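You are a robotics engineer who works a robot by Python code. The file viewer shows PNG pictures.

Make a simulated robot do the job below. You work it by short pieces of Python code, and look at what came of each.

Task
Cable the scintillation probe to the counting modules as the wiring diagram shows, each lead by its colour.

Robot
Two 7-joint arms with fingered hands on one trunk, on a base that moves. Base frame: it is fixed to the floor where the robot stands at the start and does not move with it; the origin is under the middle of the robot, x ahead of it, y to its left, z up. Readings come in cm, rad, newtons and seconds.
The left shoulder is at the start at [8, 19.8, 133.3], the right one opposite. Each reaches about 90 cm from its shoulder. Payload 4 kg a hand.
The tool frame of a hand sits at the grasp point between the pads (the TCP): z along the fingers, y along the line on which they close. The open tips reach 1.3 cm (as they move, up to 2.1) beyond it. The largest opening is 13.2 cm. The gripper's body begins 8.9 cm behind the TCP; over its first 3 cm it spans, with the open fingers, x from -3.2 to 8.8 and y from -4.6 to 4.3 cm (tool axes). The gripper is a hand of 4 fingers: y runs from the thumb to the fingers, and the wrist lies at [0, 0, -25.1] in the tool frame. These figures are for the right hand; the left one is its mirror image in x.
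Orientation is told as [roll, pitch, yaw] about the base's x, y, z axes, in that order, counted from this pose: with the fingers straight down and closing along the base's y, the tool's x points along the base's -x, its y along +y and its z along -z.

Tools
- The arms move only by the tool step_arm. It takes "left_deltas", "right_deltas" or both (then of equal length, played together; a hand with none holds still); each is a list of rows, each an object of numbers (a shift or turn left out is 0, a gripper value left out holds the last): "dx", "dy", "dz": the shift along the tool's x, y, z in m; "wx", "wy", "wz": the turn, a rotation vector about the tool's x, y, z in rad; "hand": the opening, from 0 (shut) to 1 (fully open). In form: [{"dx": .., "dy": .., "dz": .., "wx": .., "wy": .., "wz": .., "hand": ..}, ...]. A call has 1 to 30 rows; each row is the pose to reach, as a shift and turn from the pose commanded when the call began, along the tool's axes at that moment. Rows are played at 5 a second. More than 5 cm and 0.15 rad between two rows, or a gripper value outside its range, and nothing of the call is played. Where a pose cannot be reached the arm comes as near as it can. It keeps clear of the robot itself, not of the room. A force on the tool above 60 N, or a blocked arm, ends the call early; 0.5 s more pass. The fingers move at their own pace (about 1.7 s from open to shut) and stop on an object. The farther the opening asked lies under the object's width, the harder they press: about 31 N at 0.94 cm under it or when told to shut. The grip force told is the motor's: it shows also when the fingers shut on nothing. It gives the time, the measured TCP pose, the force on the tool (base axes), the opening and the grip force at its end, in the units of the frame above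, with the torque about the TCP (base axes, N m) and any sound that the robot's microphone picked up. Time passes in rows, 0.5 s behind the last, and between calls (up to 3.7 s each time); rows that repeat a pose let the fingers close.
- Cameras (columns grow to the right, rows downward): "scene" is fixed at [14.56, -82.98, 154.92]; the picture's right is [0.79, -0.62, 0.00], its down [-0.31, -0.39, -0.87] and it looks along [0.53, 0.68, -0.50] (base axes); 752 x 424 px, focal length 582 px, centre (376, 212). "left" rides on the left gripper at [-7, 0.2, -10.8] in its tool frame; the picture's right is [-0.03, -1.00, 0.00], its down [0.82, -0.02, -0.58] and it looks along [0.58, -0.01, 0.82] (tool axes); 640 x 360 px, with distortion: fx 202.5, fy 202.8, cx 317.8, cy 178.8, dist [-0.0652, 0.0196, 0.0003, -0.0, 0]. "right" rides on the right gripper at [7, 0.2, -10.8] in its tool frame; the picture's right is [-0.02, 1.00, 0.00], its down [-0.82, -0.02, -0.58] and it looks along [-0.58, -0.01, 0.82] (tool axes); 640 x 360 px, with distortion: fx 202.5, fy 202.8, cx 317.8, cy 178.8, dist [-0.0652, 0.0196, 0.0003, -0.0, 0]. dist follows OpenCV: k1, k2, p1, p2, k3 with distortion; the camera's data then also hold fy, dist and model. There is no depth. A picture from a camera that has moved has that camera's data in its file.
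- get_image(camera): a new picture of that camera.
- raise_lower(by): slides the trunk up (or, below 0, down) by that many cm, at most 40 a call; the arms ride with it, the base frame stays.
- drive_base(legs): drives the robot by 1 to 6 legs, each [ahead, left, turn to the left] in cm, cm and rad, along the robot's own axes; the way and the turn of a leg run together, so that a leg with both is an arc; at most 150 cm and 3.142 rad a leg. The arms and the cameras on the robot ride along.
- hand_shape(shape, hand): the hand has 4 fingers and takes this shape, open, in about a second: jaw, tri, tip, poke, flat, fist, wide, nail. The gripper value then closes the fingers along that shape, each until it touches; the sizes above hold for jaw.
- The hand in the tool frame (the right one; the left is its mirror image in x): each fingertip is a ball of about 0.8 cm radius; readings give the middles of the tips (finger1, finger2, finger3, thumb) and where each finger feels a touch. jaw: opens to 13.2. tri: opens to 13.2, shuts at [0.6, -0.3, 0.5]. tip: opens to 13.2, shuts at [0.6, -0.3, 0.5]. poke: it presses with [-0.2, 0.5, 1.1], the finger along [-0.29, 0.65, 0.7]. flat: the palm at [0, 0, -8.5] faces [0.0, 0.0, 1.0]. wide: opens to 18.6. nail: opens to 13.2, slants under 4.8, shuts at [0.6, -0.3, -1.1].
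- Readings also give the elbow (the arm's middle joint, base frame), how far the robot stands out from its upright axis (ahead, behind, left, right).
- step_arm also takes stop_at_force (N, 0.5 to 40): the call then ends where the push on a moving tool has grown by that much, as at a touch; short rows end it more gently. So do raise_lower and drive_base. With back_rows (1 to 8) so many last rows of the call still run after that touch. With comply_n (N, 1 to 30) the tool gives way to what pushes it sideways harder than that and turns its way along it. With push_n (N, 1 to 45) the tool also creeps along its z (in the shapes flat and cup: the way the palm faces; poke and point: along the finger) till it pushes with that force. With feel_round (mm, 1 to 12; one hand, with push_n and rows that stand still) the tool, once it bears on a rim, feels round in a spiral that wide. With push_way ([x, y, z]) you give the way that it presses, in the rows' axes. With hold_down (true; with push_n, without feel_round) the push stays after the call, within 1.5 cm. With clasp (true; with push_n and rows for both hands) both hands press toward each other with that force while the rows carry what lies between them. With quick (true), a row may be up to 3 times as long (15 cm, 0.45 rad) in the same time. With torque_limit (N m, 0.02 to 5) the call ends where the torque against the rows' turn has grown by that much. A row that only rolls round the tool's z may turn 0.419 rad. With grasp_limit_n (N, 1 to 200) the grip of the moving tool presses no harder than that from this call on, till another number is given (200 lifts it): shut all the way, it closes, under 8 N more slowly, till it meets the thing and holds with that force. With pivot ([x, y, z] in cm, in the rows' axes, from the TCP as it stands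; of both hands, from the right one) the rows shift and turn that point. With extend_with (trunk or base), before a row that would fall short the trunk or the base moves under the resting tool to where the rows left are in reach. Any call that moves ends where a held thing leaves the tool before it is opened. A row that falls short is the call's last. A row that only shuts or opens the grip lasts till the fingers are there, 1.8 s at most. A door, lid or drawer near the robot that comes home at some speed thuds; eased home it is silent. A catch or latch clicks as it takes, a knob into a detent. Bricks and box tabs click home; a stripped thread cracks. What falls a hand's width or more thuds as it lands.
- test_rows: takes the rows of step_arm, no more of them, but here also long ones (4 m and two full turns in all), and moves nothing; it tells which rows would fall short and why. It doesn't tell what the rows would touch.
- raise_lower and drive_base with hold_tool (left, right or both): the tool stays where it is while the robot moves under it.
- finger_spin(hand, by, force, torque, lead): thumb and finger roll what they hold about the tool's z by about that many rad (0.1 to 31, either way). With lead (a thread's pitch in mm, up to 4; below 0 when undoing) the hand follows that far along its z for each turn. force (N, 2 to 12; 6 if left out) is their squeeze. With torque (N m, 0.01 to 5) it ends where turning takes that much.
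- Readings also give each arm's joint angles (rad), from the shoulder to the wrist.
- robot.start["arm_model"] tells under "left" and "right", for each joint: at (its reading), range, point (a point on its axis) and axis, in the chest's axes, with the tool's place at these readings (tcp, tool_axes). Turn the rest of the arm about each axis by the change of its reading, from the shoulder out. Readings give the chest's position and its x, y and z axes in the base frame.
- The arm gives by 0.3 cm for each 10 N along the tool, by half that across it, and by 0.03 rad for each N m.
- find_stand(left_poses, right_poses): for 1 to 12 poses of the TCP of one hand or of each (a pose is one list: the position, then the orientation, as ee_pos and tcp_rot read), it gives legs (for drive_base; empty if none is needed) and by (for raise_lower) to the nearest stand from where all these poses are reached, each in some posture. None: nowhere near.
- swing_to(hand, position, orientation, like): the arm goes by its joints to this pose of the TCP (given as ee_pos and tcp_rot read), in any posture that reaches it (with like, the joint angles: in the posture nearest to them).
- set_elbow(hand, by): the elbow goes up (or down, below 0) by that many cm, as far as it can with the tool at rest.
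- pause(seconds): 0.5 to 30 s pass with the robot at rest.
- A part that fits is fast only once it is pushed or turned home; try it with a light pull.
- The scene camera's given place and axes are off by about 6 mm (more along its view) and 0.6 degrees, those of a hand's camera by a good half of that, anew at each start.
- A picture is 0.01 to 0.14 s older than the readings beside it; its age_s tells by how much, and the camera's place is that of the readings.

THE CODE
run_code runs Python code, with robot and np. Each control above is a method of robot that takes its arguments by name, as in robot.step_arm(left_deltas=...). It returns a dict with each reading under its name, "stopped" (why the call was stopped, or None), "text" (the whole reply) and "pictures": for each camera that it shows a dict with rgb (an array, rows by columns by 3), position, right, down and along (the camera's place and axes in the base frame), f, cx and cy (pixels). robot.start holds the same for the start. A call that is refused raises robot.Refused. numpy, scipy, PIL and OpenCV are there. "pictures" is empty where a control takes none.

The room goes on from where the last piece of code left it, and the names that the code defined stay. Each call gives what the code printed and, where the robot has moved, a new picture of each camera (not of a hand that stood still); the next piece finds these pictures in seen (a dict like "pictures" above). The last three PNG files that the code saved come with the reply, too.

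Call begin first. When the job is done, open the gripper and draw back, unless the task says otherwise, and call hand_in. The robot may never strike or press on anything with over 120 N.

Request:
begin()

```text
The code runs in /workdir/runs/start0.
time: 0.0
left_ee_pos: [35.19, 16.41, 98.7]
left_tcp_rot: [-0.001, -0.001, 0.0]
left_contact_force: [0.0, -0.8, 0.6]
left_wrist_torque: [0.05, -0.01, -0.01]
left_finger_gap: 13.17
left_grasp_force: 0.0
left_shape: jaw
left_fingertips: [[-1.69, 7.45, 0.41], [1.85, 7.4, 0.47], [1.82, -7.39, 0.46], [-1.79, -7.43, 0.52]]
left_joint angles: [-0.127, -1.021, 1.66, 1.405, 1.904, 2.8, -2.683]
left_elbow: [6.5, 19.81, 113.14]
right_ee_pos: [34.17, -18.73, 98.67]
right_tcp_rot: [-0.001, -0.001, -0.001]
right_contact_force: [-0.2, -0.1, -0.2]
right_wrist_torque: [0.02, -0.04, -0.01]
right_finger_gap: 13.2
right_grasp_force: 0.2
right_shape: jaw
right_fingertips: [[1.8, 7.34, 0.55], [-1.76, 7.37, 0.56], [-1.72, -7.39, 0.52], [1.91, -7.38, 0.44]]
right_joint angles: [-0.038, -1.096, 1.66, 1.475, 1.216, -2.777, -0.316]
right_elbow: [5.09, -19.87, 113.08]
trunk travel left (down, up): [-74.2, 9.8]
robot x, y, heading: [-0.11, -0.2, 0.0]
stands out: [44.7, 27.5, 27.5, 27.5]
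chest position: [0.06, 0.07, 133.17]
chest axes: [[1.0, 0.0, -0.0007], [0.0, 1.0, 0.0], [0.0007, 0.0, 1.0]]
at 0 s; pictures: scene, right, left
```

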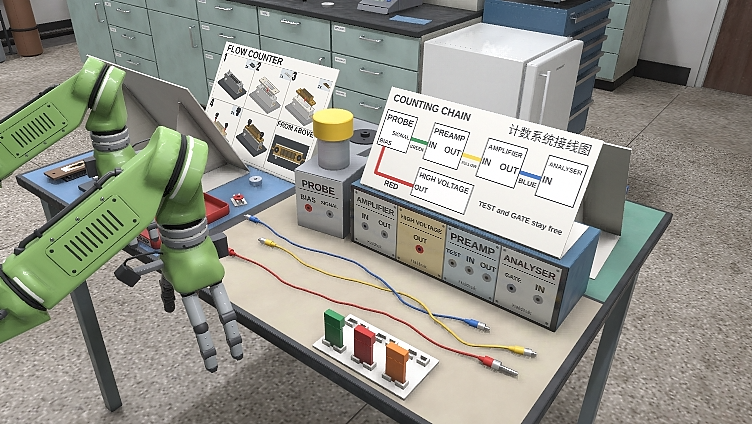

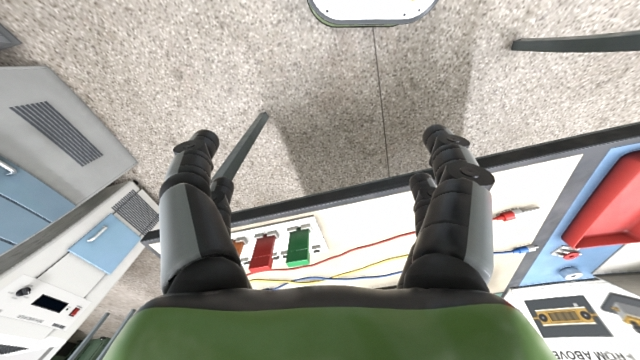

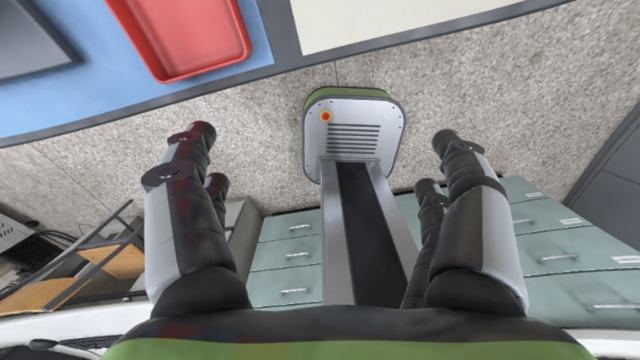

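```python
from PIL import Image
import cv2
print(robot.start.keys())
p=robot.start['pictures']
for k in p: print(k,{a:(b if a!='rgb' else b.shape) for a,b in p[k].items()})
im=p['scene']['rgb']
def crop(im,x0,y0,x1,y1,s,name):
    c=cv2.resize(im[y0:y1,x0:x1],None,fx=s,fy=s,interpolation=cv2.INTER_CUBIC)
    Image.fromarray(c).save(name)
crop(im,280,80,640,340,4,'a.png')
crop(im,200,190,560,424,4,'b.png')
print(robot.start['arm_model'])
```

```text
dict_keys(['stopped', 'text', 'time', 'left_ee_pos', 'left_tcp_rot', 'left_contact_force', 'left_wrist_torque', 'left_finger_gap', 'left_grasp_force', 'left_shape', 'left_fingertips', 'left_joint angles', 'left_elbow', 'right_ee_pos', 'right_tcp_rot', 'right_contact_force', 'right_wrist_torque', 'right_finger_gap', 'right_grasp_force', 'right_shape', 'right_fingertips', 'right_joint angles', 'right_elbow', 'trunk travel left (down, up)', 'robot x, y, heading', 'stands out', 'chest position', 'chest axes', 'pictures', 'arm_model'])
scene {'position': array([ 14.56, -82.98, 154.92]), 'right': array([ 0.787, -0.617,  0.   ]), 'down': array([-0.3094, -0.3947, -0.8651]), 'along': array([ 0.5338,  0.6809, -0.5015]), 'f': 582.5, 'cx': 376.0, 'cy': 212.0, 'age_s': 0.071, 'rgb': (424, 752, 3)}
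right {'position': array([ 27.21, -18.39, 109.56]), 'right': array([ 0.0259,  0.9997, -0.0017]), 'down': array([ 0.8159, -0.0202,  0.5779]), 'along': array([ 0.5777, -0.0163, -0.8161]), 'f': 202.5, 'cx': 317.8, 'cy': 178.8, 'fy': 202.8, 'dist': array([-0.0652,  0.0196,  0.0003, -0.    ,  0.    ]), 'model': 'radial', 'age_s': 0.041, 'rgb': (360, 640, 3)}
left {'position': array([ 42.29,  16.38, 109.59]), 'right': array([ 2.450e-02, -9.997e-01, -3.000e-04]), 'down': array([-0.8157, -0.0202,  0.5781]), 'along': array([-0.578 , -0.0139, -0.816 ]), 'f': 202.5, 'cx': 317.8, 'cy': 178.8, 'fy': 202.8, 'dist': array([-0.0652,  0.0196,  0.0003, -0.    ,  0.    ]), 'model': 'radial', 'age_s': 0.049, 'rgb': (360, 640, 3)}
{'left': {'at': [-0.12689, -1.02084, 1.65998, 1.40569, 1.90381, 2.79881, -2.6817], 'range': [[-1.8675, 1.8675], [-1.15192, 2.16421], [-0.45379, 1.65806], [0.03491, 2.56563], [-2.86234, 2.86234], [-2.86234, 2.86234], [-3.00197, 3.00197]], 'point': [[7.9, 19.76, 10.02], [7.91, 19.76, 0.02], [-6.29, 21.57, -8.77], [6.53, 19.93, -20.09], [16.77, 18.63, -18.83], [35.08, 16.29, -9.35], [35.09, 16.29, -16.35]], 'axis': [[-0.0007, 0.0, 1.0], [-0.1265, -0.992, -0.0001], [-0.1265, -0.992, -0.0001], [-0.1265, -0.992, -0.0001], [-0.8823, 0.1125, -0.457], [-0.7765, 0.3844, 0.4993], [-0.0011, 0.0, 1.0]], 'slides': [False, False, False, False, False, False, False], 'tcp': [35.11, 16.29, -34.49], 'tool_axes': [[-1.0, 0.0001, -0.0011], [0.0001, 1.0, 0.0], [0.0011, 0.0, -1.0]]}, 'right': {'at': [-0.03822, -1.09589, 1.65998, 1.47533, 1.21684, -2.77752, -0.31573], 'range': [[-1.8675, 1.8675], [-1.15192, 2.16421], [-0.45379, 1.65806], [0.03491, 2.56563], [-2.86234, 2.86234], [-2.86234, 2.86234], [-3.00197, 3.00197]], 'point': [[7.9, -19.75, 10.02], [7.91, -19.75, 0.02], [-7.01, -20.32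, -7.67], [5.02, -19.86, -19.93], [15.35, -19.47, -18.72], [33.84, -18.76, -9.34], [33.85, -18.76, -16.34]], 'axis': [[0.0007, 0.0, -1.0], [0.0382, -0.9993, 0.0001], [0.0382, -0.9993, 0.0001], [0.0382, -0.9993, 0.0001], [0.8912, 0.0341, 0.4523], [0.8243, -0.2688, -0.4982], [0.002, -0.001, -1.0]], 'slides': [False, False, False, False, False, False, False], 'tcp': [33.89, -18.78, -34.47], 'tool_axes': [[-1.0, -0.0008, -0.002], [-0.0008, 1.0, -0.001], [0.002, -0.001, -1.0]]}}
at 0 s; pictures: a.png, b.png
```

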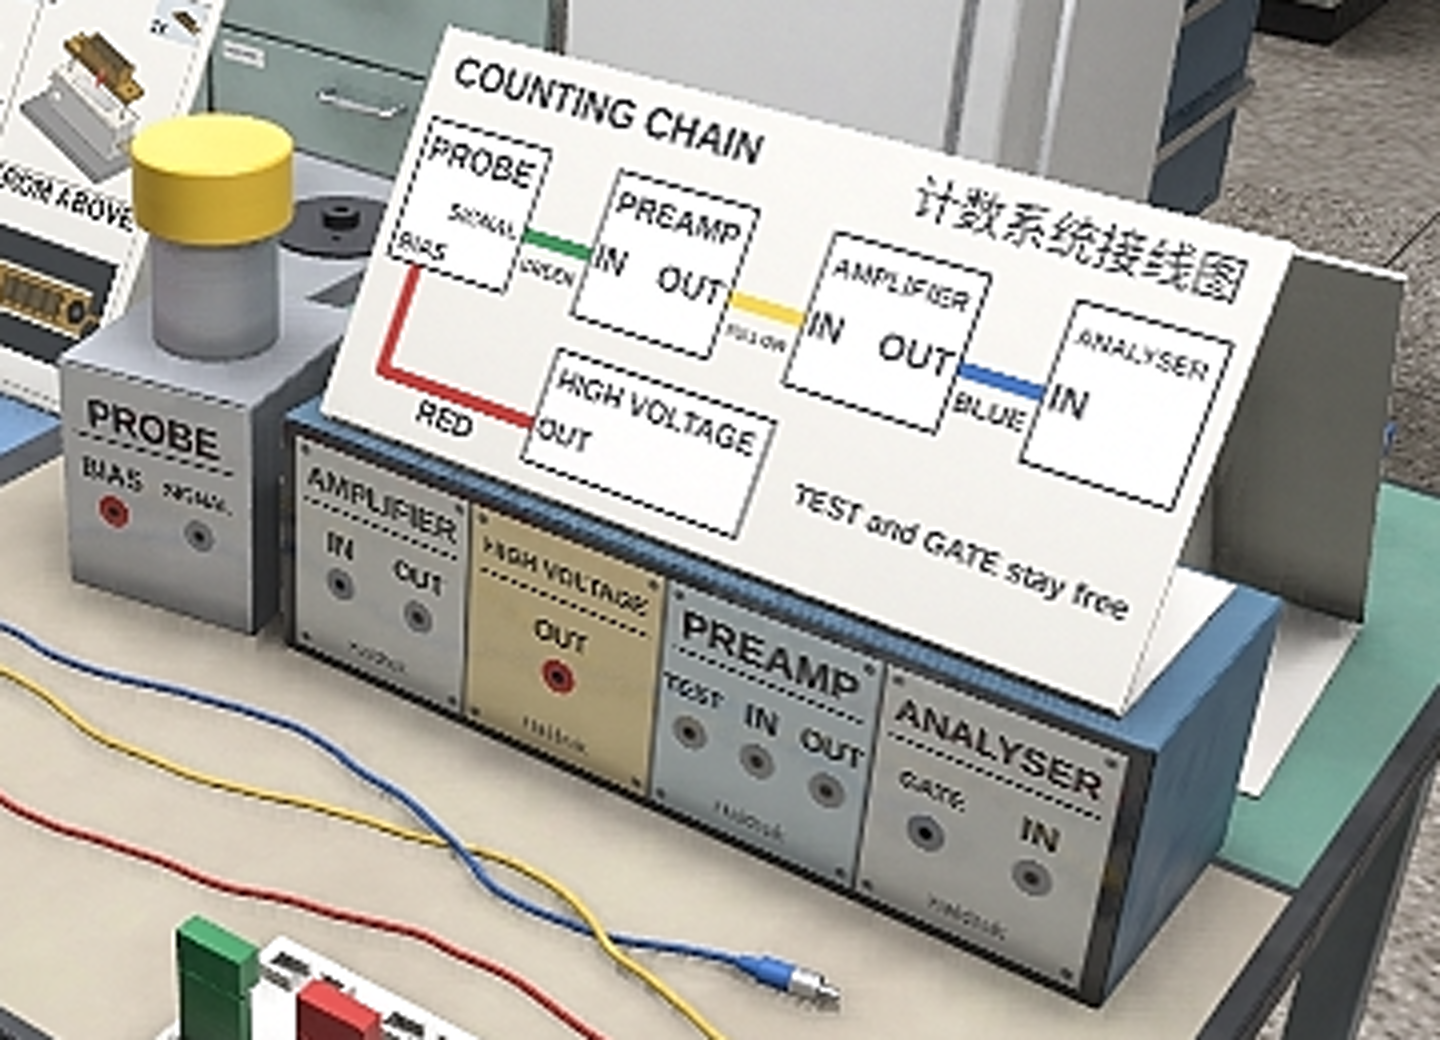

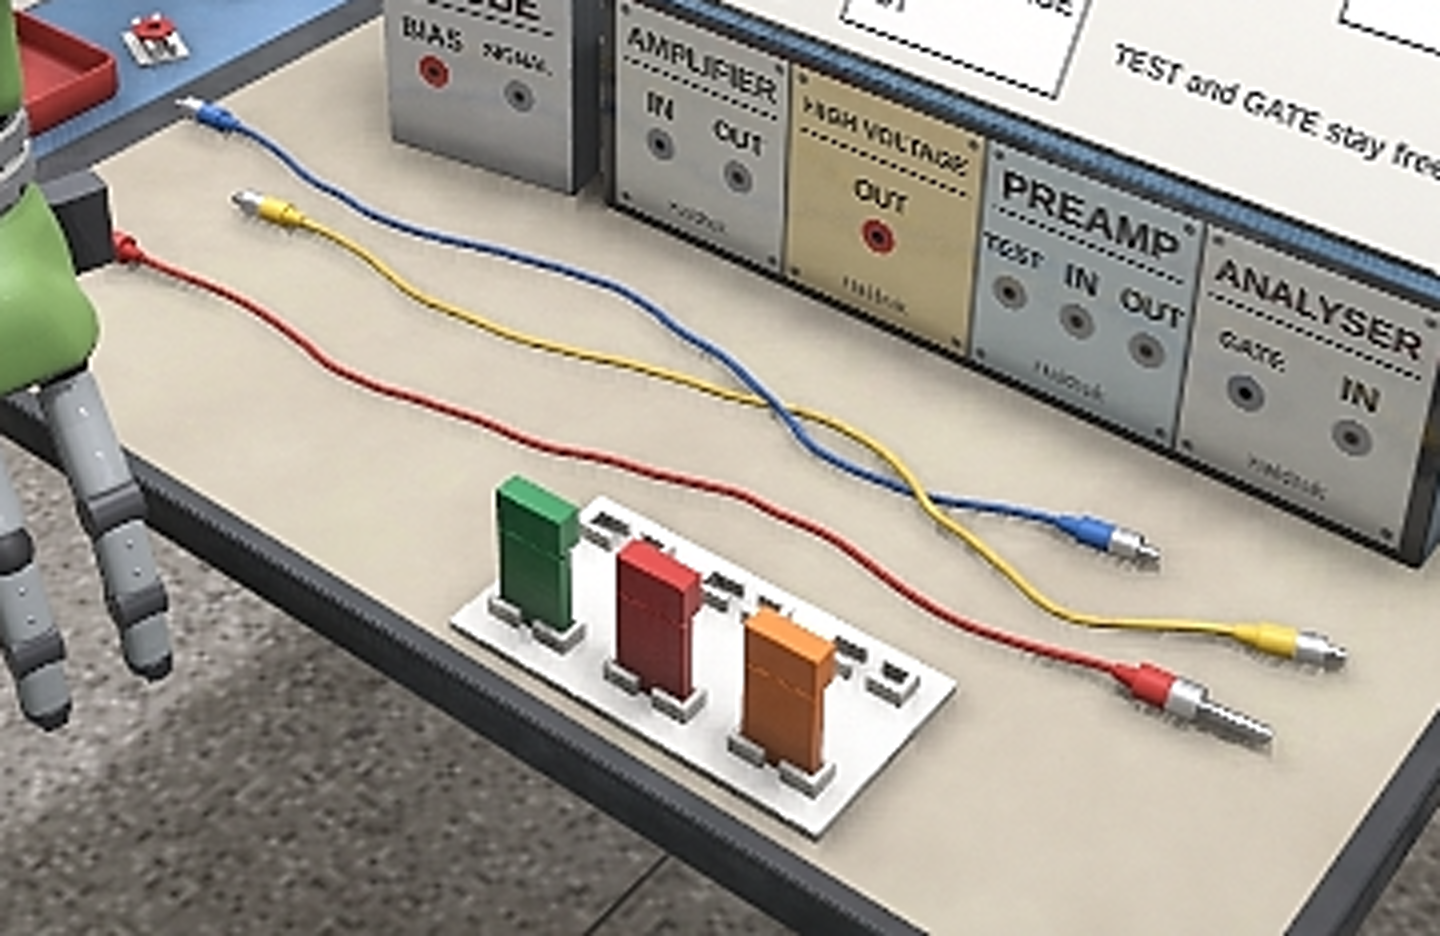

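```python
crop(p['right']['rgb'],200,120,640,340,3,'a.png')
crop(im,0,40,376,300,4,'b.png')
crop(im,500,100,752,424,3,'c.png')
```

```text
at 0 s; pictures: a.png, b.png, c.png
```

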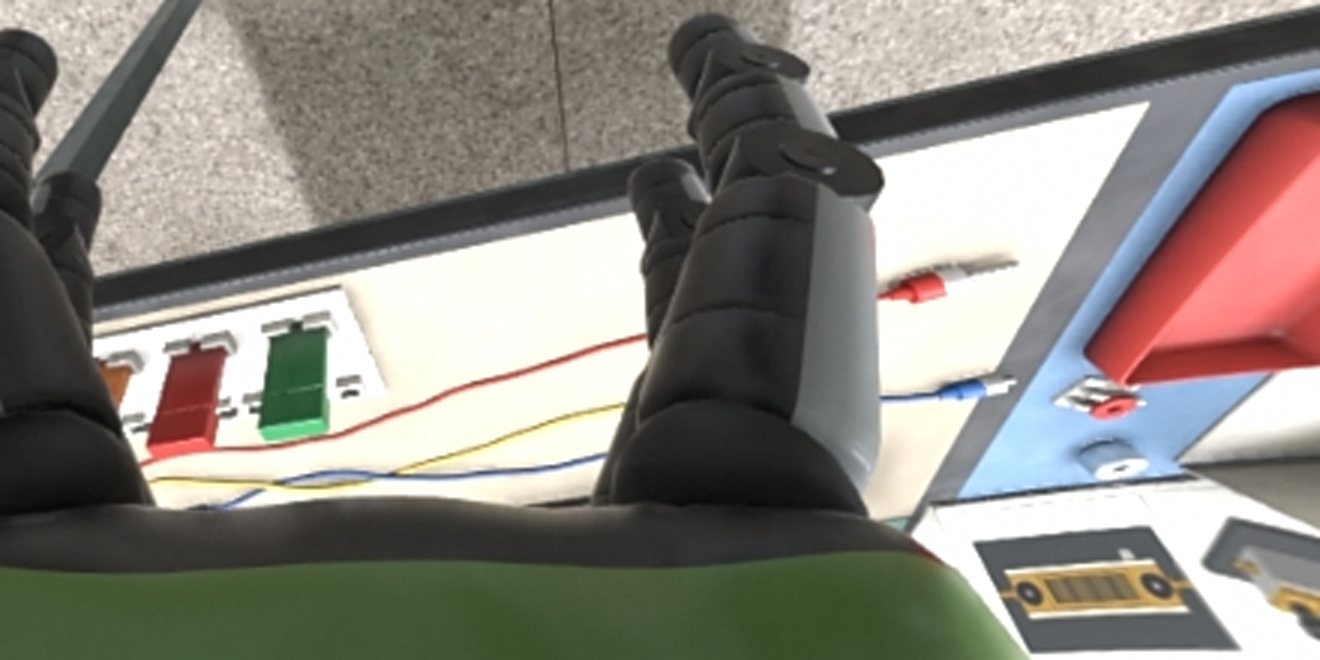

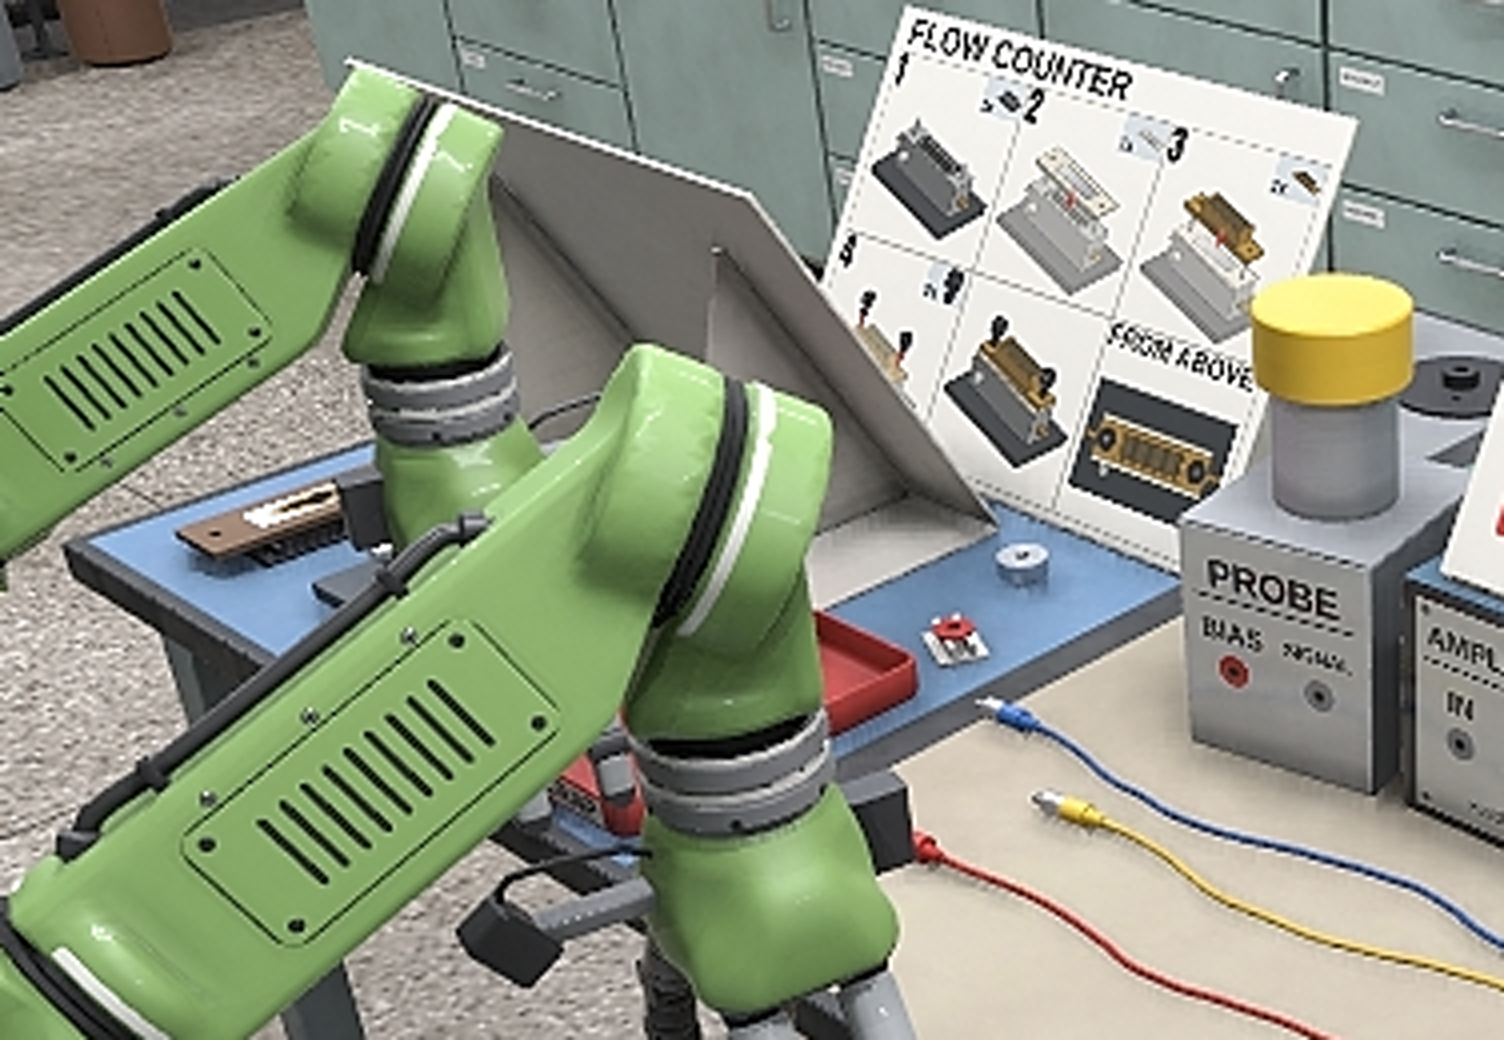

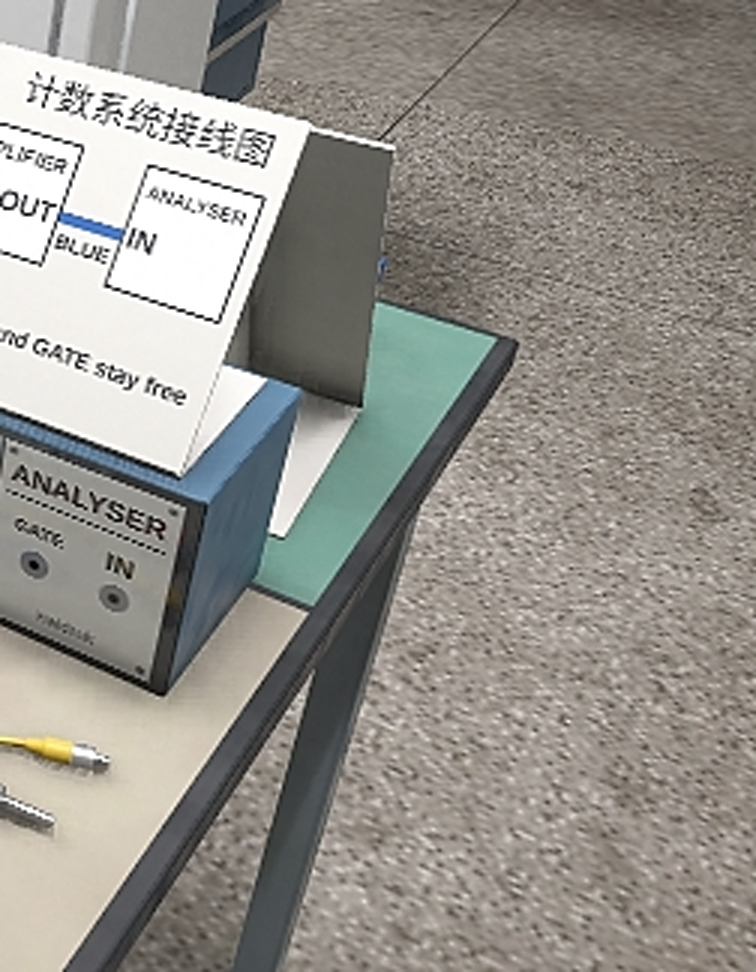

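```python
from scipy.spatial.transform import Rotation as Rot
np.set_printoptions(precision=2,suppress=True,linewidth=160)
R0=np.diag([-1.,1,-1])
def rpy2R(r): return Rot.from_euler('xyz',r).as_matrix()@R0
def R2rpy(R): return Rot.from_matrix(R@R0.T).as_euler('xyz')
def camR(c): 
    M=np.array([c['right'],c['down'],c['along']]).T
    U,S,V=np.linalg.svd(M); return U@V
def Kd(c):
    return np.array([[c['f'],0,c['cx']],[0,c.get('fy',c['f']),c['cy']],[0,0,1.]]), np.array(c.get('dist',np.zeros(5)),float)
def ray(c,u,v):
    K,d=Kd(c)
    n=cv2.undistortPointsIter(np.array([[[u,v]]],float),K,d,None,None,(3,50,1e-9))[0,0]
    r=camR(c)@np.array([n[0],n[1],1]); return np.array(c['position'],float), r/np.linalg.norm(r)
def proj(c,P):
    K,d=Kd(c); P=np.atleast_2d(np.array(P,float))
    Q=(P-c['position'])@camR(c)
    return cv2.projectPoints(Q.reshape(-1,1,3),np.zeros(3),np.zeros(3),K,d)[0].reshape(-1,2)
def onz(c,u,v,z):
    o,r=ray(c,u,v); return o+r*(z-o[2])/r[2]
def onplane(c,u,v,p0,n):
    o,r=ray(c,u,v); return o+r*np.dot(np.array(p0)-o,n)/np.dot(r,n)
def tri(obs):
    A=np.zeros((3,3));b=np.zeros(3);rs=[]
    for c,u,v in obs:
        o,r=ray(c,u,v);M=np.eye(3)-np.outer(r,r);A+=M;b+=M@o;rs.append((o,M))
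    P=np.linalg.solve(A,b); return P,[float(np.round(np.linalg.norm(M@(P-o)),2)) for o,M in rs]
S0=p['scene'];Rc0=p['right'];L0=p['left']
print('blue L',tri([(S0,200+215/4,190+115/4),(Rc0,200+962/3,120+390/3)]))
print('board corner',tri([(S0,200+450/4,190+622/4),(Rc0,200+342/3,120+288/3)]))
print('washer',tri([(S0,1022/4,40+553/4),(Rc0,200+1120/3,120+467/3)]))
print('red knob',tri([(S0,955/4,40+626/4),(Rc0,200+1115/3,120+407/3)]))
```

```text
blue L (array([62.84, 22.82, 86.57]), [1.01, 1.01])
board corner (array([ 50.77, -19.52,  87.03]), [0.36, 0.36])
washer (array([73.32, 41.38, 86.34]), [1.0, 1.0])
red knob (array([65.69, 35.81, 85.99]), [0.92, 0.92])
at 0 s; pictures: none, as the robot has not moved
```

```python
zt=85.5
pts={'crateFL':(280+292/4,80+645/4),'crateFR':(280+1100/4,80+1005/4),'crateBR':(280+1228/4,80+850/4),'probeFL':(280+72/4,80+580/4),'probeFR':(280+255/4,80+632/4),
'tab far R':(672,213),'tab near L':(16,176),'edge1':(200,190+390/4),'edge2':(200+925/4,424),'edgeR':(200+1310/4,424),
'board1':(200+450/4,190+622/4),'board2':(200+815/4,190+835/4),'board3':(200+958/4,190+685/4),'board4':(200+600/4,190+497/4)}
for k,v in pts.items(): print(k,onz(S0,*v,zt))
for k,v in {'blueL':(215,115),'yelL':(275,210),'redL':(120,245),'blueR':(1090,533),'yelR':(1275,640),'redR':(1150,685),'redRtip':(1272,738),'yelRtip':(1347,658),'blueRtip':(1160,556)}.items():
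    print(k,onz(S0,200+v[0]/4,190+v[1]/4,zt+0.8))
a=onz(S0,*pts['crateFL'],zt);b=onz(S0,*pts['crateFR'],zt)
e=(a-b)/np.linalg.norm(a-b);n=np.cross(e,[0,0,1]);print(e,n,np.arctan2(n[1],n[0]))
for k,v in {'bias':(114,513),'sig':(199,536),'ampin':(340,583),'ampout':(418,616),'hv':(558,676),'test':(689,732),'prein':(757,761),'preout':(826,790),'gate':(926,832),'anin':(1032,877),'cardTL':(448,28),'cardBL':(322,415),'crateTR':(1155,750)}.items():
    print(k,onplane(S0,280+v[0]/4,80+v[1]/4,a,n))
```

```text
crateFL [76.62  4.33 85.5 ]
crateFR [ 87.42 -40.99  85.5 ]
crateBR [101.31 -37.95  85.5 ]
probeFL [70.74 17.61 85.5 ]
probeFR [75.79  6.65 85.5 ]
tab far R [143.35 -32.37  85.5 ]
tab near L [24.87 85.37 85.5 ]
edge1 [43.51  9.34 85.5 ]
edge2 [ 56.72 -42.27  85.5 ]
edgeR [ 67.78 -50.94  85.5 ]
board1 [ 51.97 -17.74  85.5 ]
board2 [ 56.64 -36.19  85.5 ]
board3 [ 66.42 -33.79  85.5 ]
board4 [ 61.77 -15.07  85.5 ]
blueL [63.53 25.11 86.3 ]
yelL [61.33 14.12 86.3 ]
redL [53.25 16.17 86.3 ]
blueR [ 76.83 -31.18  86.3 ]
yelR [ 78.02 -40.62  86.3 ]
redR [ 71.98 -39.18  86.3 ]
redRtip [ 73.62 -44.15  86.3 ]
yelRtip [ 79.53 -43.14  86.3 ]
blueRtip [ 78.14 -34.12  86.3 ]
[-0.23  0.97  0.  ] [ 0.97  0.23 -0.  ] 0.23400623795803813
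bias [73.55 17.19 89.11]
sig [75.08 10.78 89.99]
ampin [77.42  0.96 90.79]
ampout [78.63 -4.1  90.78]
hv [ 80.66 -12.63  90.71]
test [ 82.43 -20.03  90.67]
prein [ 83.29 -23.67  90.65]
preout [ 84.14 -27.23  90.65]
gate [ 85.32 -32.16  90.66]
anin [ 86.5  -37.13  90.64]
cardTL [ 78.95  -5.46 122.21]
cardBL [ 77.17   2.   100.41]
crateTR [ 87.45 -41.12  99.26]
at 0 s; pictures: none, as the robot has not moved
```

```python
last={'r':robot.start}
def upd(r):
    last['r']=r; return r
def pose(h):
    r=last['r']; return np.array(r[h+'_ee_pos'],float), rpy2R(r[h+'_tcp_rot'])
def mkrows(p0,Ra,p1,Rb,step=3.5,astep=0.12,hand=None,nmin=1):
    dp=Ra.T@(np.array(p1,float)-p0)/100; w=Rot.from_matrix(Ra.T@Rb).as_rotvec()
    n=max(nmin,int(np.ceil(max(np.linalg.norm(dp)*100/step,np.linalg.norm(w)/astep))))
    rows=[]
    for i in range(1,n+1):
        s=i/n; d=dict(dx=dp[0]*s,dy=dp[1]*s,dz=dp[2]*s,wx=w[0]*s,wy=w[1]*s,wz=w[2]*s)
        d={k:float(v) for k,v in d.items()}
        if hand is not None: d['hand']=hand
        rows.append(d)
    return rows
def brief(r,h):
    print('t',r['time'],'stopped',r['stopped'],h,np.array(r[h+'_ee_pos']),np.round(r[h+'_tcp_rot'],3).tolist(),'F',r[h+'_contact_force'],'T',r[h+'_wrist_torque'],'gap',r[h+'_finger_gap'],'grip',r[h+'_grasp_force'])
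    for l in r['text'].split('\n'):
        if any(w in l.lower() for w in ['sound','click','thud','short','heard','felt','touch','sank']): print('   >',l)
def test(h,p1,Rb):
    p0,Ra=pose(h); rows=mkrows(p0,Ra,p1,Rb,step=8,astep=0.3)
    return robot.test_rows(**{h+'_deltas':rows})['text']
def move(h,p1,Rb=None,step=3.5,astep=0.12,hand=None,quiet=False,**kw):
    p0,Ra=pose(h)
    if Rb is None: Rb=Ra
    rows=mkrows(p0,Ra,p1,Rb,step,astep,hand)
    if len(rows)>30:
        s=29/len(rows); pm=p0+(np.array(p1)-p0)*s; Rm=Ra@Rot.from_rotvec(Rot.from_matrix(Ra.T@Rb).as_rotvec()*s).as_matrix()
        r=move(h,pm,Rm,step,astep,hand,True,**kw)
        if r['stopped']: brief(r,h); return r
        return move(h,p1,Rb,step,astep,hand,quiet,**kw)
    r=upd(robot.step_arm(**{h+'_deltas':rows},**kw))
    if not quiet: brief(r,h)
    return r
r=upd(robot.raise_lower(by=9)); brief(r,'right')
print(test('right',[50,-18,125],rpy2R([0,0,0.23])))
print(test('right',[65,-15,135],rpy2R([0,-0.3,0.23])))
print(test('right',[80,-15,140],rpy2R([0,-0.5,0.23])))
```

```text
t 1.6 stopped None right [ 34.05 -18.77 107.6 ] [-0.001, -0.001, 0.001] F [0.0, 0.5, -0.1] T [-0.01, -0.02, -0.01] gap 13.2 grip 0.1
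right hand would fall short: row 1, 2, 3 (row 1: joint 3, 6 at its end (1 is at the shoulder); short by 7.0 cm and 0.07 rad; no clear posture reaches the last pose from here; it does with the base -10.0 cm ahead and 0.0 to the left; it does with the tool turned by [0.122, -0.506, 0.0] rad about the base axes; with extend_with the robot looks for a place from which the rows are in reach)
right fingertips at the last pose, as now bent (base frame): [[46.5, -11.2, 124.6], [50.0, -10.4, 124.6], [53.3, -24.8, 124.6], [49.8, -25.6, 124.6]]
right hand would fall short: row 1, 2, 3, 4, 5, 6 (row 1: joint 3, 6 at its end (1 is at the shoulder); short by 5.4 cm and 0.052 rad; another posture of the arm reaches the last pose; with extend_with the robot looks for a place from which the rows are in reach)
right fingertips at the last pose, as now bent (base frame): [[61.7, -8.2, 134.1], [65.0, -7.4, 135.2], [68.4, -21.8, 135.2], [65.0, -22.6, 134.1]]
right hand would fall short: row 1, 2, 3, 4, 5 (row 1: joint 3, 6 at its end (1 is at the shoulder); short by 4.8 cm and 0.035 rad; another posture of the arm reaches the last pose; with extend_with the robot looks for a place from which the rows are in reach)
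right fingertips at the last pose, as now bent (base frame): [[76.9, -8.1, 138.9], [80.0, -7.4, 140.6], [83.4, -21.8, 140.6], [80.3, -22.5, 138.9]]
at 2 s; pictures: scene, right, left
```

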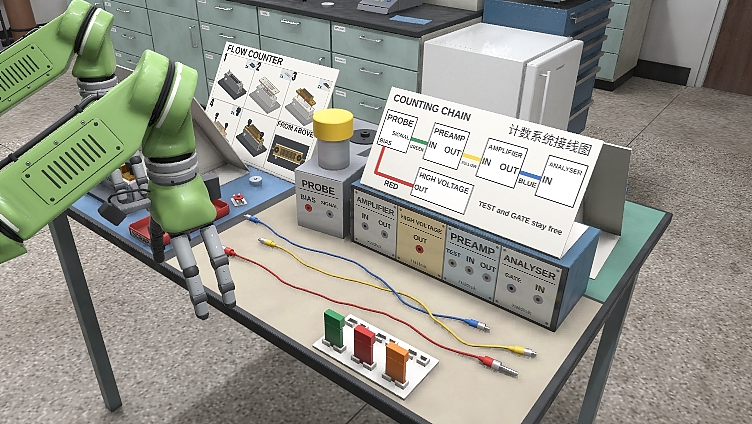

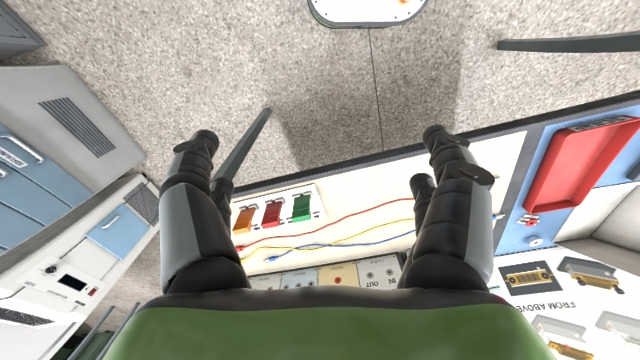

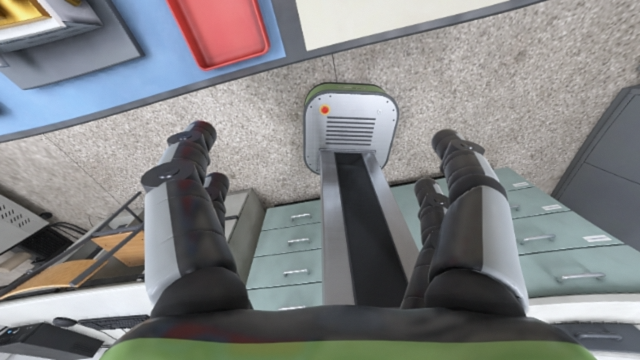

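```python
AM=robot.start['arm_model']
def fk(h,q,chest=None,full=False):
    m=AM[h]; R=np.eye(3); t=np.zeros(3); P=[]
    for i in range(7):
        a=np.array(m['axis'][i]); a/=np.linalg.norm(a); pt=np.array(m['point'][i])
        P.append(R@pt+t)
        Ri=Rot.from_rotvec(a*(q[i]-m['at'][i])).as_matrix()
        t=t+R@(pt-Ri@pt); R=R@Ri
    p_=R@np.array(m['tcp'])+t; Rt=R@np.array(m['tool_axes']).T
    if chest is None: chest=(np.array(last['r']['chest position']),np.array(last['r']['chest axes']).T)
    c,C=chest
    if full: return c+C@p_, C@Rt, [c+C@x for x in P]
    return c+C@p_, C@Rt
from scipy.optimize import least_squares
def ik(h,p1,R1,q0=None,chest=None):
    if q0 is None: q0=np.array(last['r'][h+'_joint angles'])
    rg=np.array(AM[h]['range']); q0=np.clip(q0,rg[:,0]+1e-3,rg[:,1]-1e-3)
    def f(q):
        p_,R_=fk(h,q,chest); return np.r_[p_-p1,30*Rot.from_matrix(R_@R1.T).as_rotvec(),0.05*(q-q0)]
    s=least_squares(f,q0,bounds=(rg[:,0],rg[:,1])); return s.x,np.linalg.norm(s.fun[:6])
print(fk('right',last['r']['right_joint angles'])[0],pose('right')[0])
for P,rp in [([55,-18,125],[0,-0.6,0.23]),([65,-15,135],[0,-0.6,0.23]),([75,-15,135],[0,-0.6,0.23]),([60,-15,110],[0,-0.3,0.23])]:
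    print(P,ik('right',np.array(P),rpy2R(rp)));print(test('right',P,rpy2R(rp)).split('\n')[0])
```

```text
[ 33.99 -18.85 107.67] [ 34.05 -18.77 107.6 ]
[55, -18, 125] (array([ 0.04, -0.28,  1.48,  1.31,  1.14, -2.5 , -0.76]), np.float64(0.0001582089987778616))
every row is in reach
[65, -15, 135] (array([-0.04,  0.44,  1.23,  0.89,  1.17, -2.59, -0.63]), np.float64(0.00033106359430458746))
right hand would fall short: row 1, 2, 3, 4, 5 (row 1: joint 3, 6 at its end (1 is at the shoulder); short by 3.6 cm and 0.052 rad; another posture of the arm reaches the last pose; with extend_with the robot looks for a place from which the rows are in reach)
[75, -15, 135] (array([-0.03,  0.88,  0.78,  0.72,  0.91, -2.23, -0.92]), np.float64(0.000587818753753523))
right hand would fall short: row 1, 2, 3 (row 1: joint 3, 6 at its end (1 is at the shoulder); short by 3.6 cm and 0.035 rad; another posture of the arm reaches the last pose; with extend_with the robot looks for a place from which the rows are in reach)
[60, -15, 110] (array([-0.07,  0.02,  1.08,  1.02,  0.9 , -2.31, -0.86]), np.float64(0.0002760915411595726))
every row is in reach
at 2 s; pictures: scene
```

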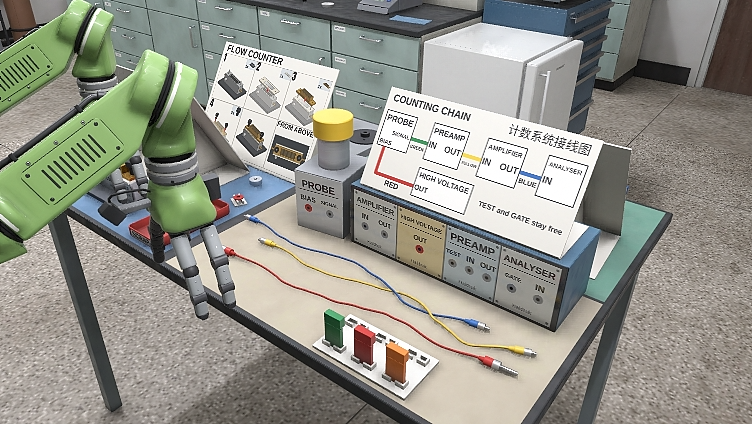

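```python
views=[]
def snap(cam,keep=True):
    c=robot.get_image(camera=cam)['pictures'][cam]
    if keep: views.append(c)
    return c
r=move('right',[55,-18,122],rpy2R([0,-0.6,0.23]))
c1=snap('right')
r=move('right',[75,-15,142],rpy2R([0,-0.55,0.23]))
c2=snap('right')
def save(c,name,s=2,rot=True):
    a=cv2.resize(c['rgb'],None,fx=s,fy=s,interpolation=cv2.INTER_CUBIC)
    if rot: a=a[::-1,::-1]
    Image.fromarray(a).save(name)
save(c1,'a.png');save(c2,'b.png')
```

```text
t 4.4 stopped None right [ 54.95 -17.99 122.1 ] [0.0, -0.602, 0.229] F [0.2, -0.4, -0.1] T [-0.01, 0.0, -0.01] gap 13.2 grip 0.1
t 6.8 stopped None right [ 75.03 -15.06 142.  ] [0.002, -0.549, 0.234] F [0.0, 0.5, 0.3] T [0.01, -0.02, 0.02] gap 13.2 grip 0.0
at 7 s; pictures: scene, right, a.png, b.png
```

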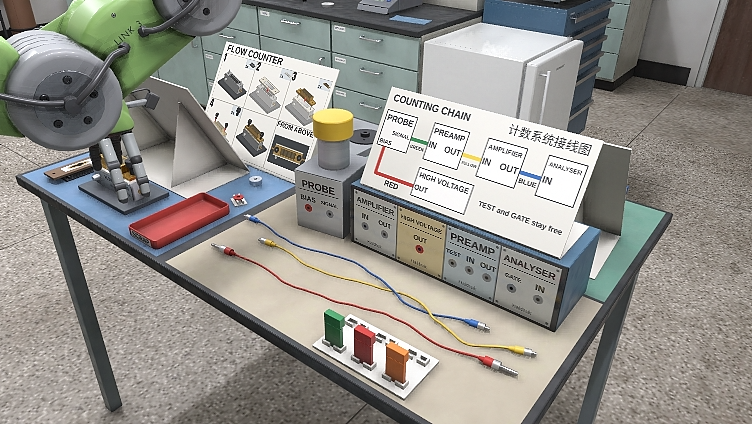

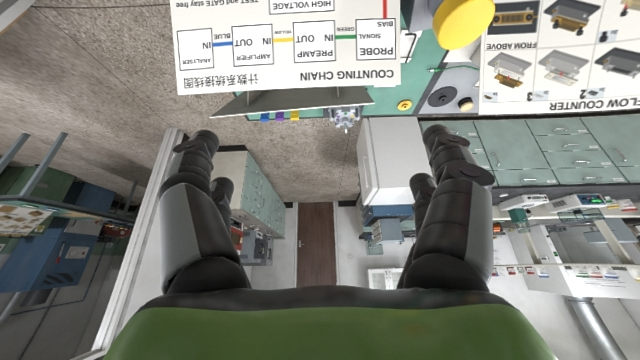

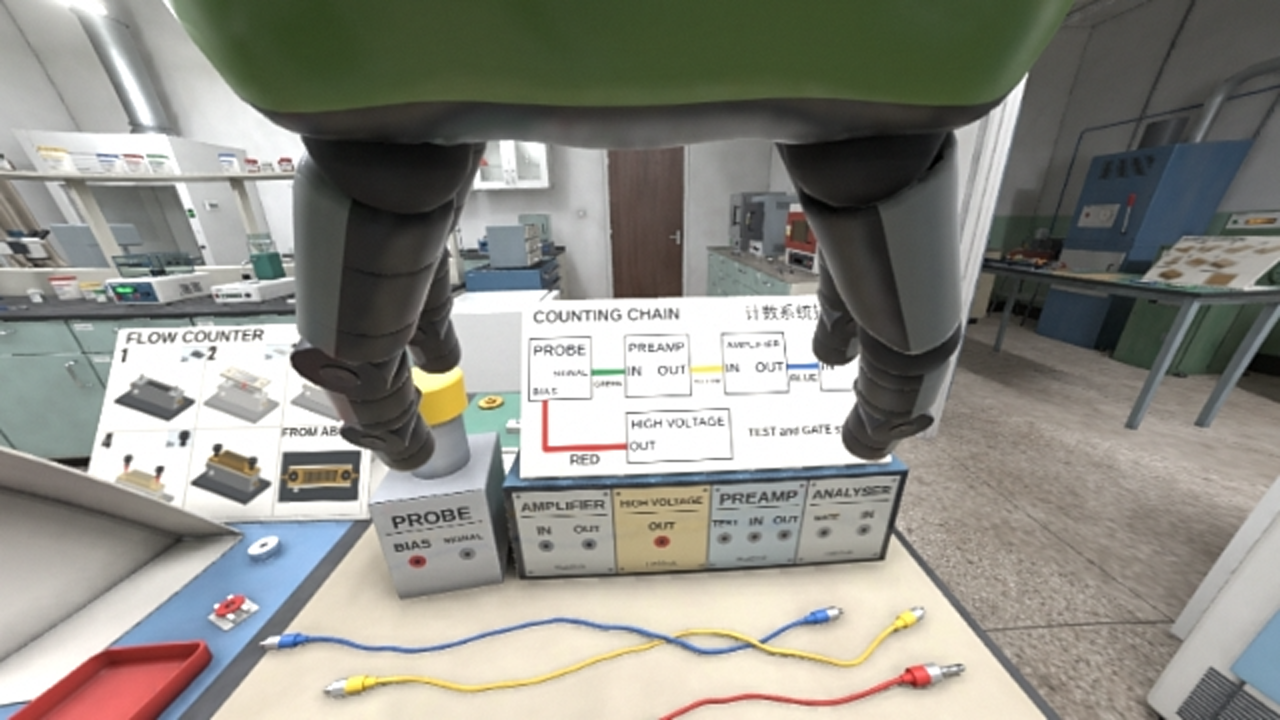

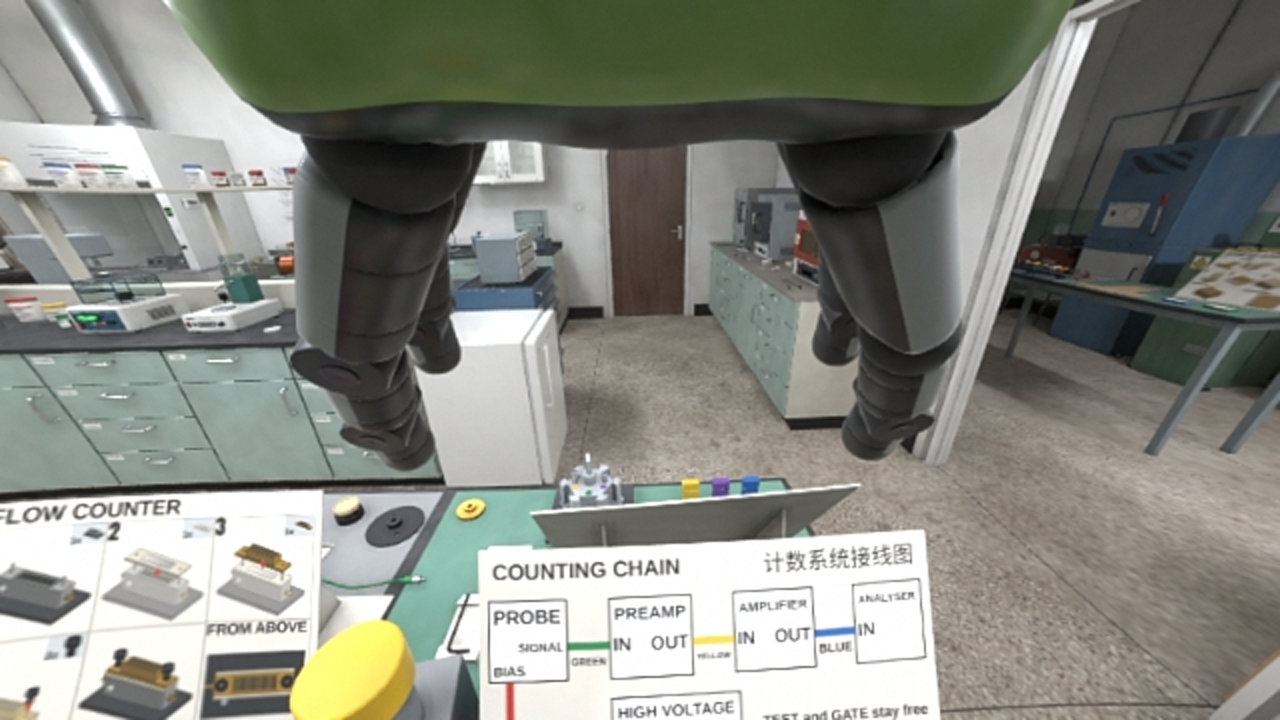

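```python
print(onz(c2,640-412/2,360-580/2,86.3),onz(c2,640-325/2,360-582/2,85.8))
print('far edge',onz(c2,640-450/2,360-487/2,85.5),onz(c2,640-10/2,360-489/2,85.5),onz(c2,640-785/2,360-479/2,85.5))
print(test('right',[80,0,142],rpy2R([0,-0.2,0.5])).split('\n')[0])
print(test('right',[85,-10,142],rpy2R([0,-0.2,0.5])).split('\n')[0])
print(test('right',[85,-10,140],rpy2R([0,-0.3,0.6])).split('\n')[0])
crop(c2['rgb'][::-1,::-1].copy(),120,220,320,360,6,'a.png')
```

```text
[101.57  33.21  86.3 ] [97.9  48.64 85.8 ]
far edge [125.26  42.8   85.5 ] [103.47 145.91  85.5 ] [143.29 -32.64  85.5 ]
right hand would fall short: row 1, 2 (row 1: the arm is stretched; short by 0.9 cm and 0.017 rad; no clear posture reaches the last pose from here; it does with the base 14.1 cm ahead and 14.1 to the left; with extend_with the robot looks for a place from which the rows are in reach)
right hand would fall short: row 1, 2 (row 1: the arm is stretched; short by 1.7 cm and 0.07 rad; no clear posture reaches the last pose from here; with extend_with the robot looks for a place from which the rows are in reach)
right hand would fall short: row 1, 2 (row 1: the arm is stretched; short by 1.0 cm and 0.035 rad; no clear posture reaches the last pose from here; it does with the base 20.0 cm ahead and 0.0 to the left; with extend_with the robot looks for a place from which the rows are in reach)
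at 7 s; pictures: scene, a.png
```

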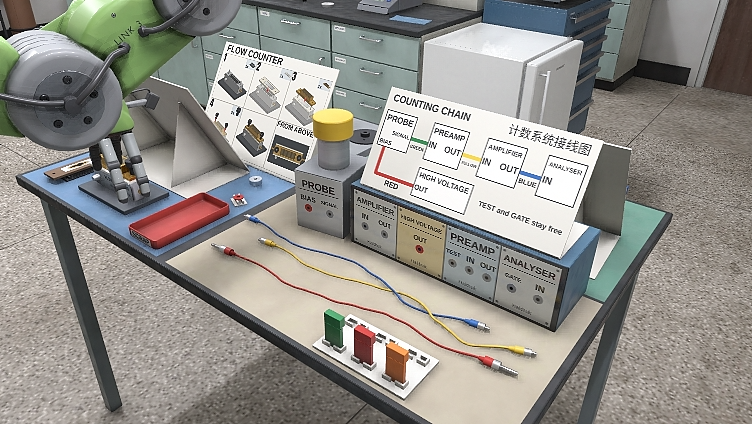

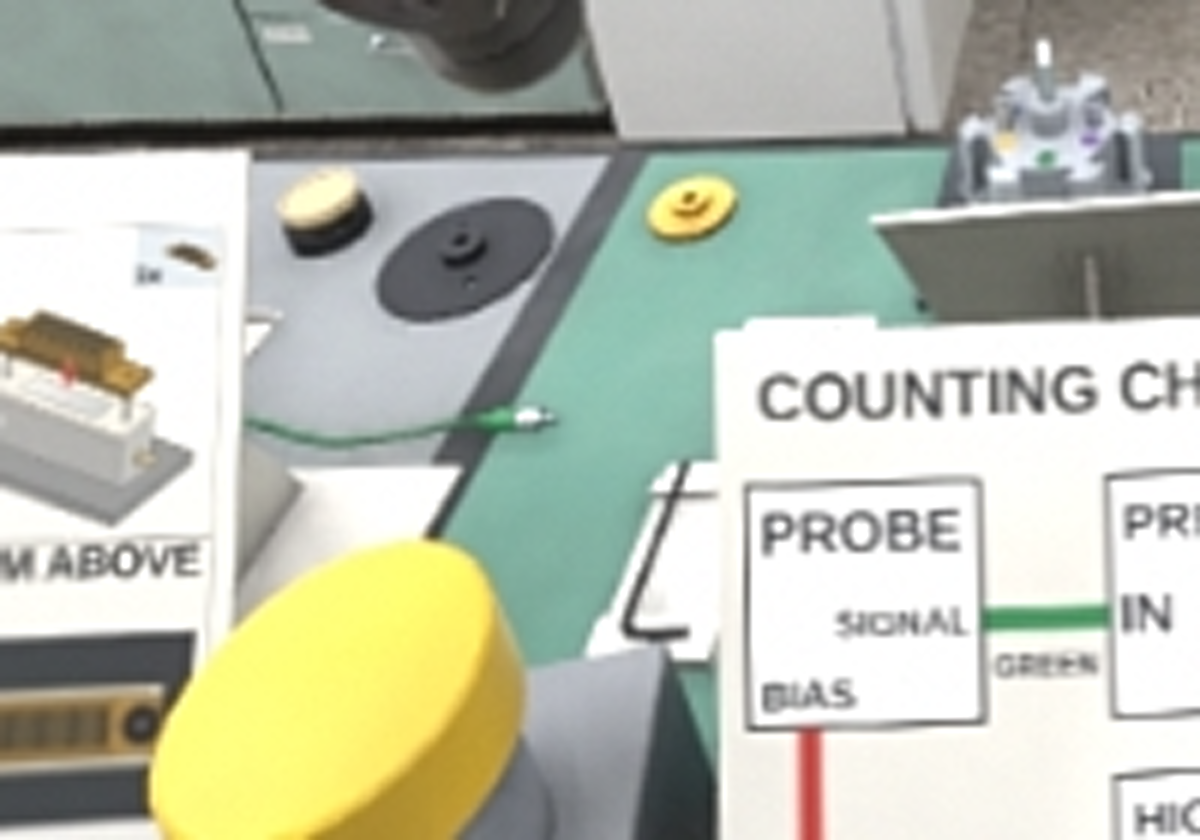

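```python
TH=0.235
U=np.array([np.cos(TH),np.sin(TH),0]);W=np.array([-np.sin(TH),np.cos(TH),0]);Z=np.array([0,0,1.])
def T(u,w,z): return u*U+w*W+z*Z
def toT(P): P=np.array(P); return np.array([P@U,P@W,P@Z]).T
r=move('right',[48,-18,112],rpy2R([0,-0.3,0.0]))
def base():
    return np.array(last['r']['robot x, y, heading'],float)
def drive_to(u,w,head,**kw):
    b=base(); P=T(u,w,0); d=P[:2]-b[:2]; c,s=np.cos(b[2]),np.sin(b[2])
    dh=(TH+head-b[2]+np.pi)%(2*np.pi)-np.pi
    legs=[]
    if np.linalg.norm(d)>0.5: legs.append([float(c*d[0]+s*d[1]),float(-s*d[0]+c*d[1]),0.0])
    if abs(dh)>0.005: legs.append([0.0,0.0,float(dh)])
    r=upd(robot.drive_base(legs=legs,**kw)); b=base()
    print('base',toT([b[0],b[1],0])[:2],'head',round(b[2]-TH,3),'stopped',r['stopped'],'t',r['time']); return r
r=drive_to(6,-6,0)
print(r['text'])
```

```text
t 9.7 stopped None right [ 47.77 -17.91 112.09] [-0.001, -0.302, -0.007] F [-0.2, -0.2, 0.9] T [0.04, -0.04, 0.02] gap 13.2 grip 0.1
base [ 6.11 -5.64] head 0.004 stopped None t 12.1
time: 12.1
left_ee_pos: [37.94, 19.97, 107.63]
left_tcp_rot: [0.0, 0.002, 0.236]
left_contact_force: [0.4, -0.1, 0.5]
left_wrist_torque: [0.02, 0.01, 0.03]
left_finger_gap: 13.17
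left_grasp_force: 0.0
left_shape: jaw
left_fingertips: [[-1.69, 7.45, 0.41], [1.85, 7.4, 0.47], [1.82, -7.39, 0.46], [-1.79, -7.43, 0.52]]
left_joint angles: [-0.126, -1.028, 1.681, 1.398, 1.878, 2.827, -2.709]
left_elbow: [9.04, 16.88, 121.85]
right_ee_pos: [58.09, -10.27, 111.94]
right_tcp_rot: [-0.001, -0.3, 0.231]
right_contact_force: [1.4, 1.0, 0.5]
right_wrist_torque: [0.03, -0.02, 0.01]
right_finger_gap: 13.2
right_grasp_force: 0.0
right_shape: jaw
right_fingertips: [[1.8, 7.34, 0.55], [-1.76, 7.37, 0.56], [-1.72, -7.39, 0.52], [1.91, -7.38, 0.44]]
right_joint angles: [-0.061, -0.574, 1.471, 1.34, 0.977, -2.52, -0.515]
right_elbow: [25.64, -19.73, 119.92]
trunk travel left (down, up): [-82.7, 1.3]
robot x, y, heading: [7.25, -4.06, 0.239]
stands out: [51.1, 27.5, 27.5, 27.5]
chest position: [7.59, -4.14, 141.83]
chest axes: [[0.9722, 0.2341, -0.0022], [-0.2341, 0.9722, 0.0005], [0.0023, 0.0, 1.0]]
at 12 s; pictures: scene, right, left
```

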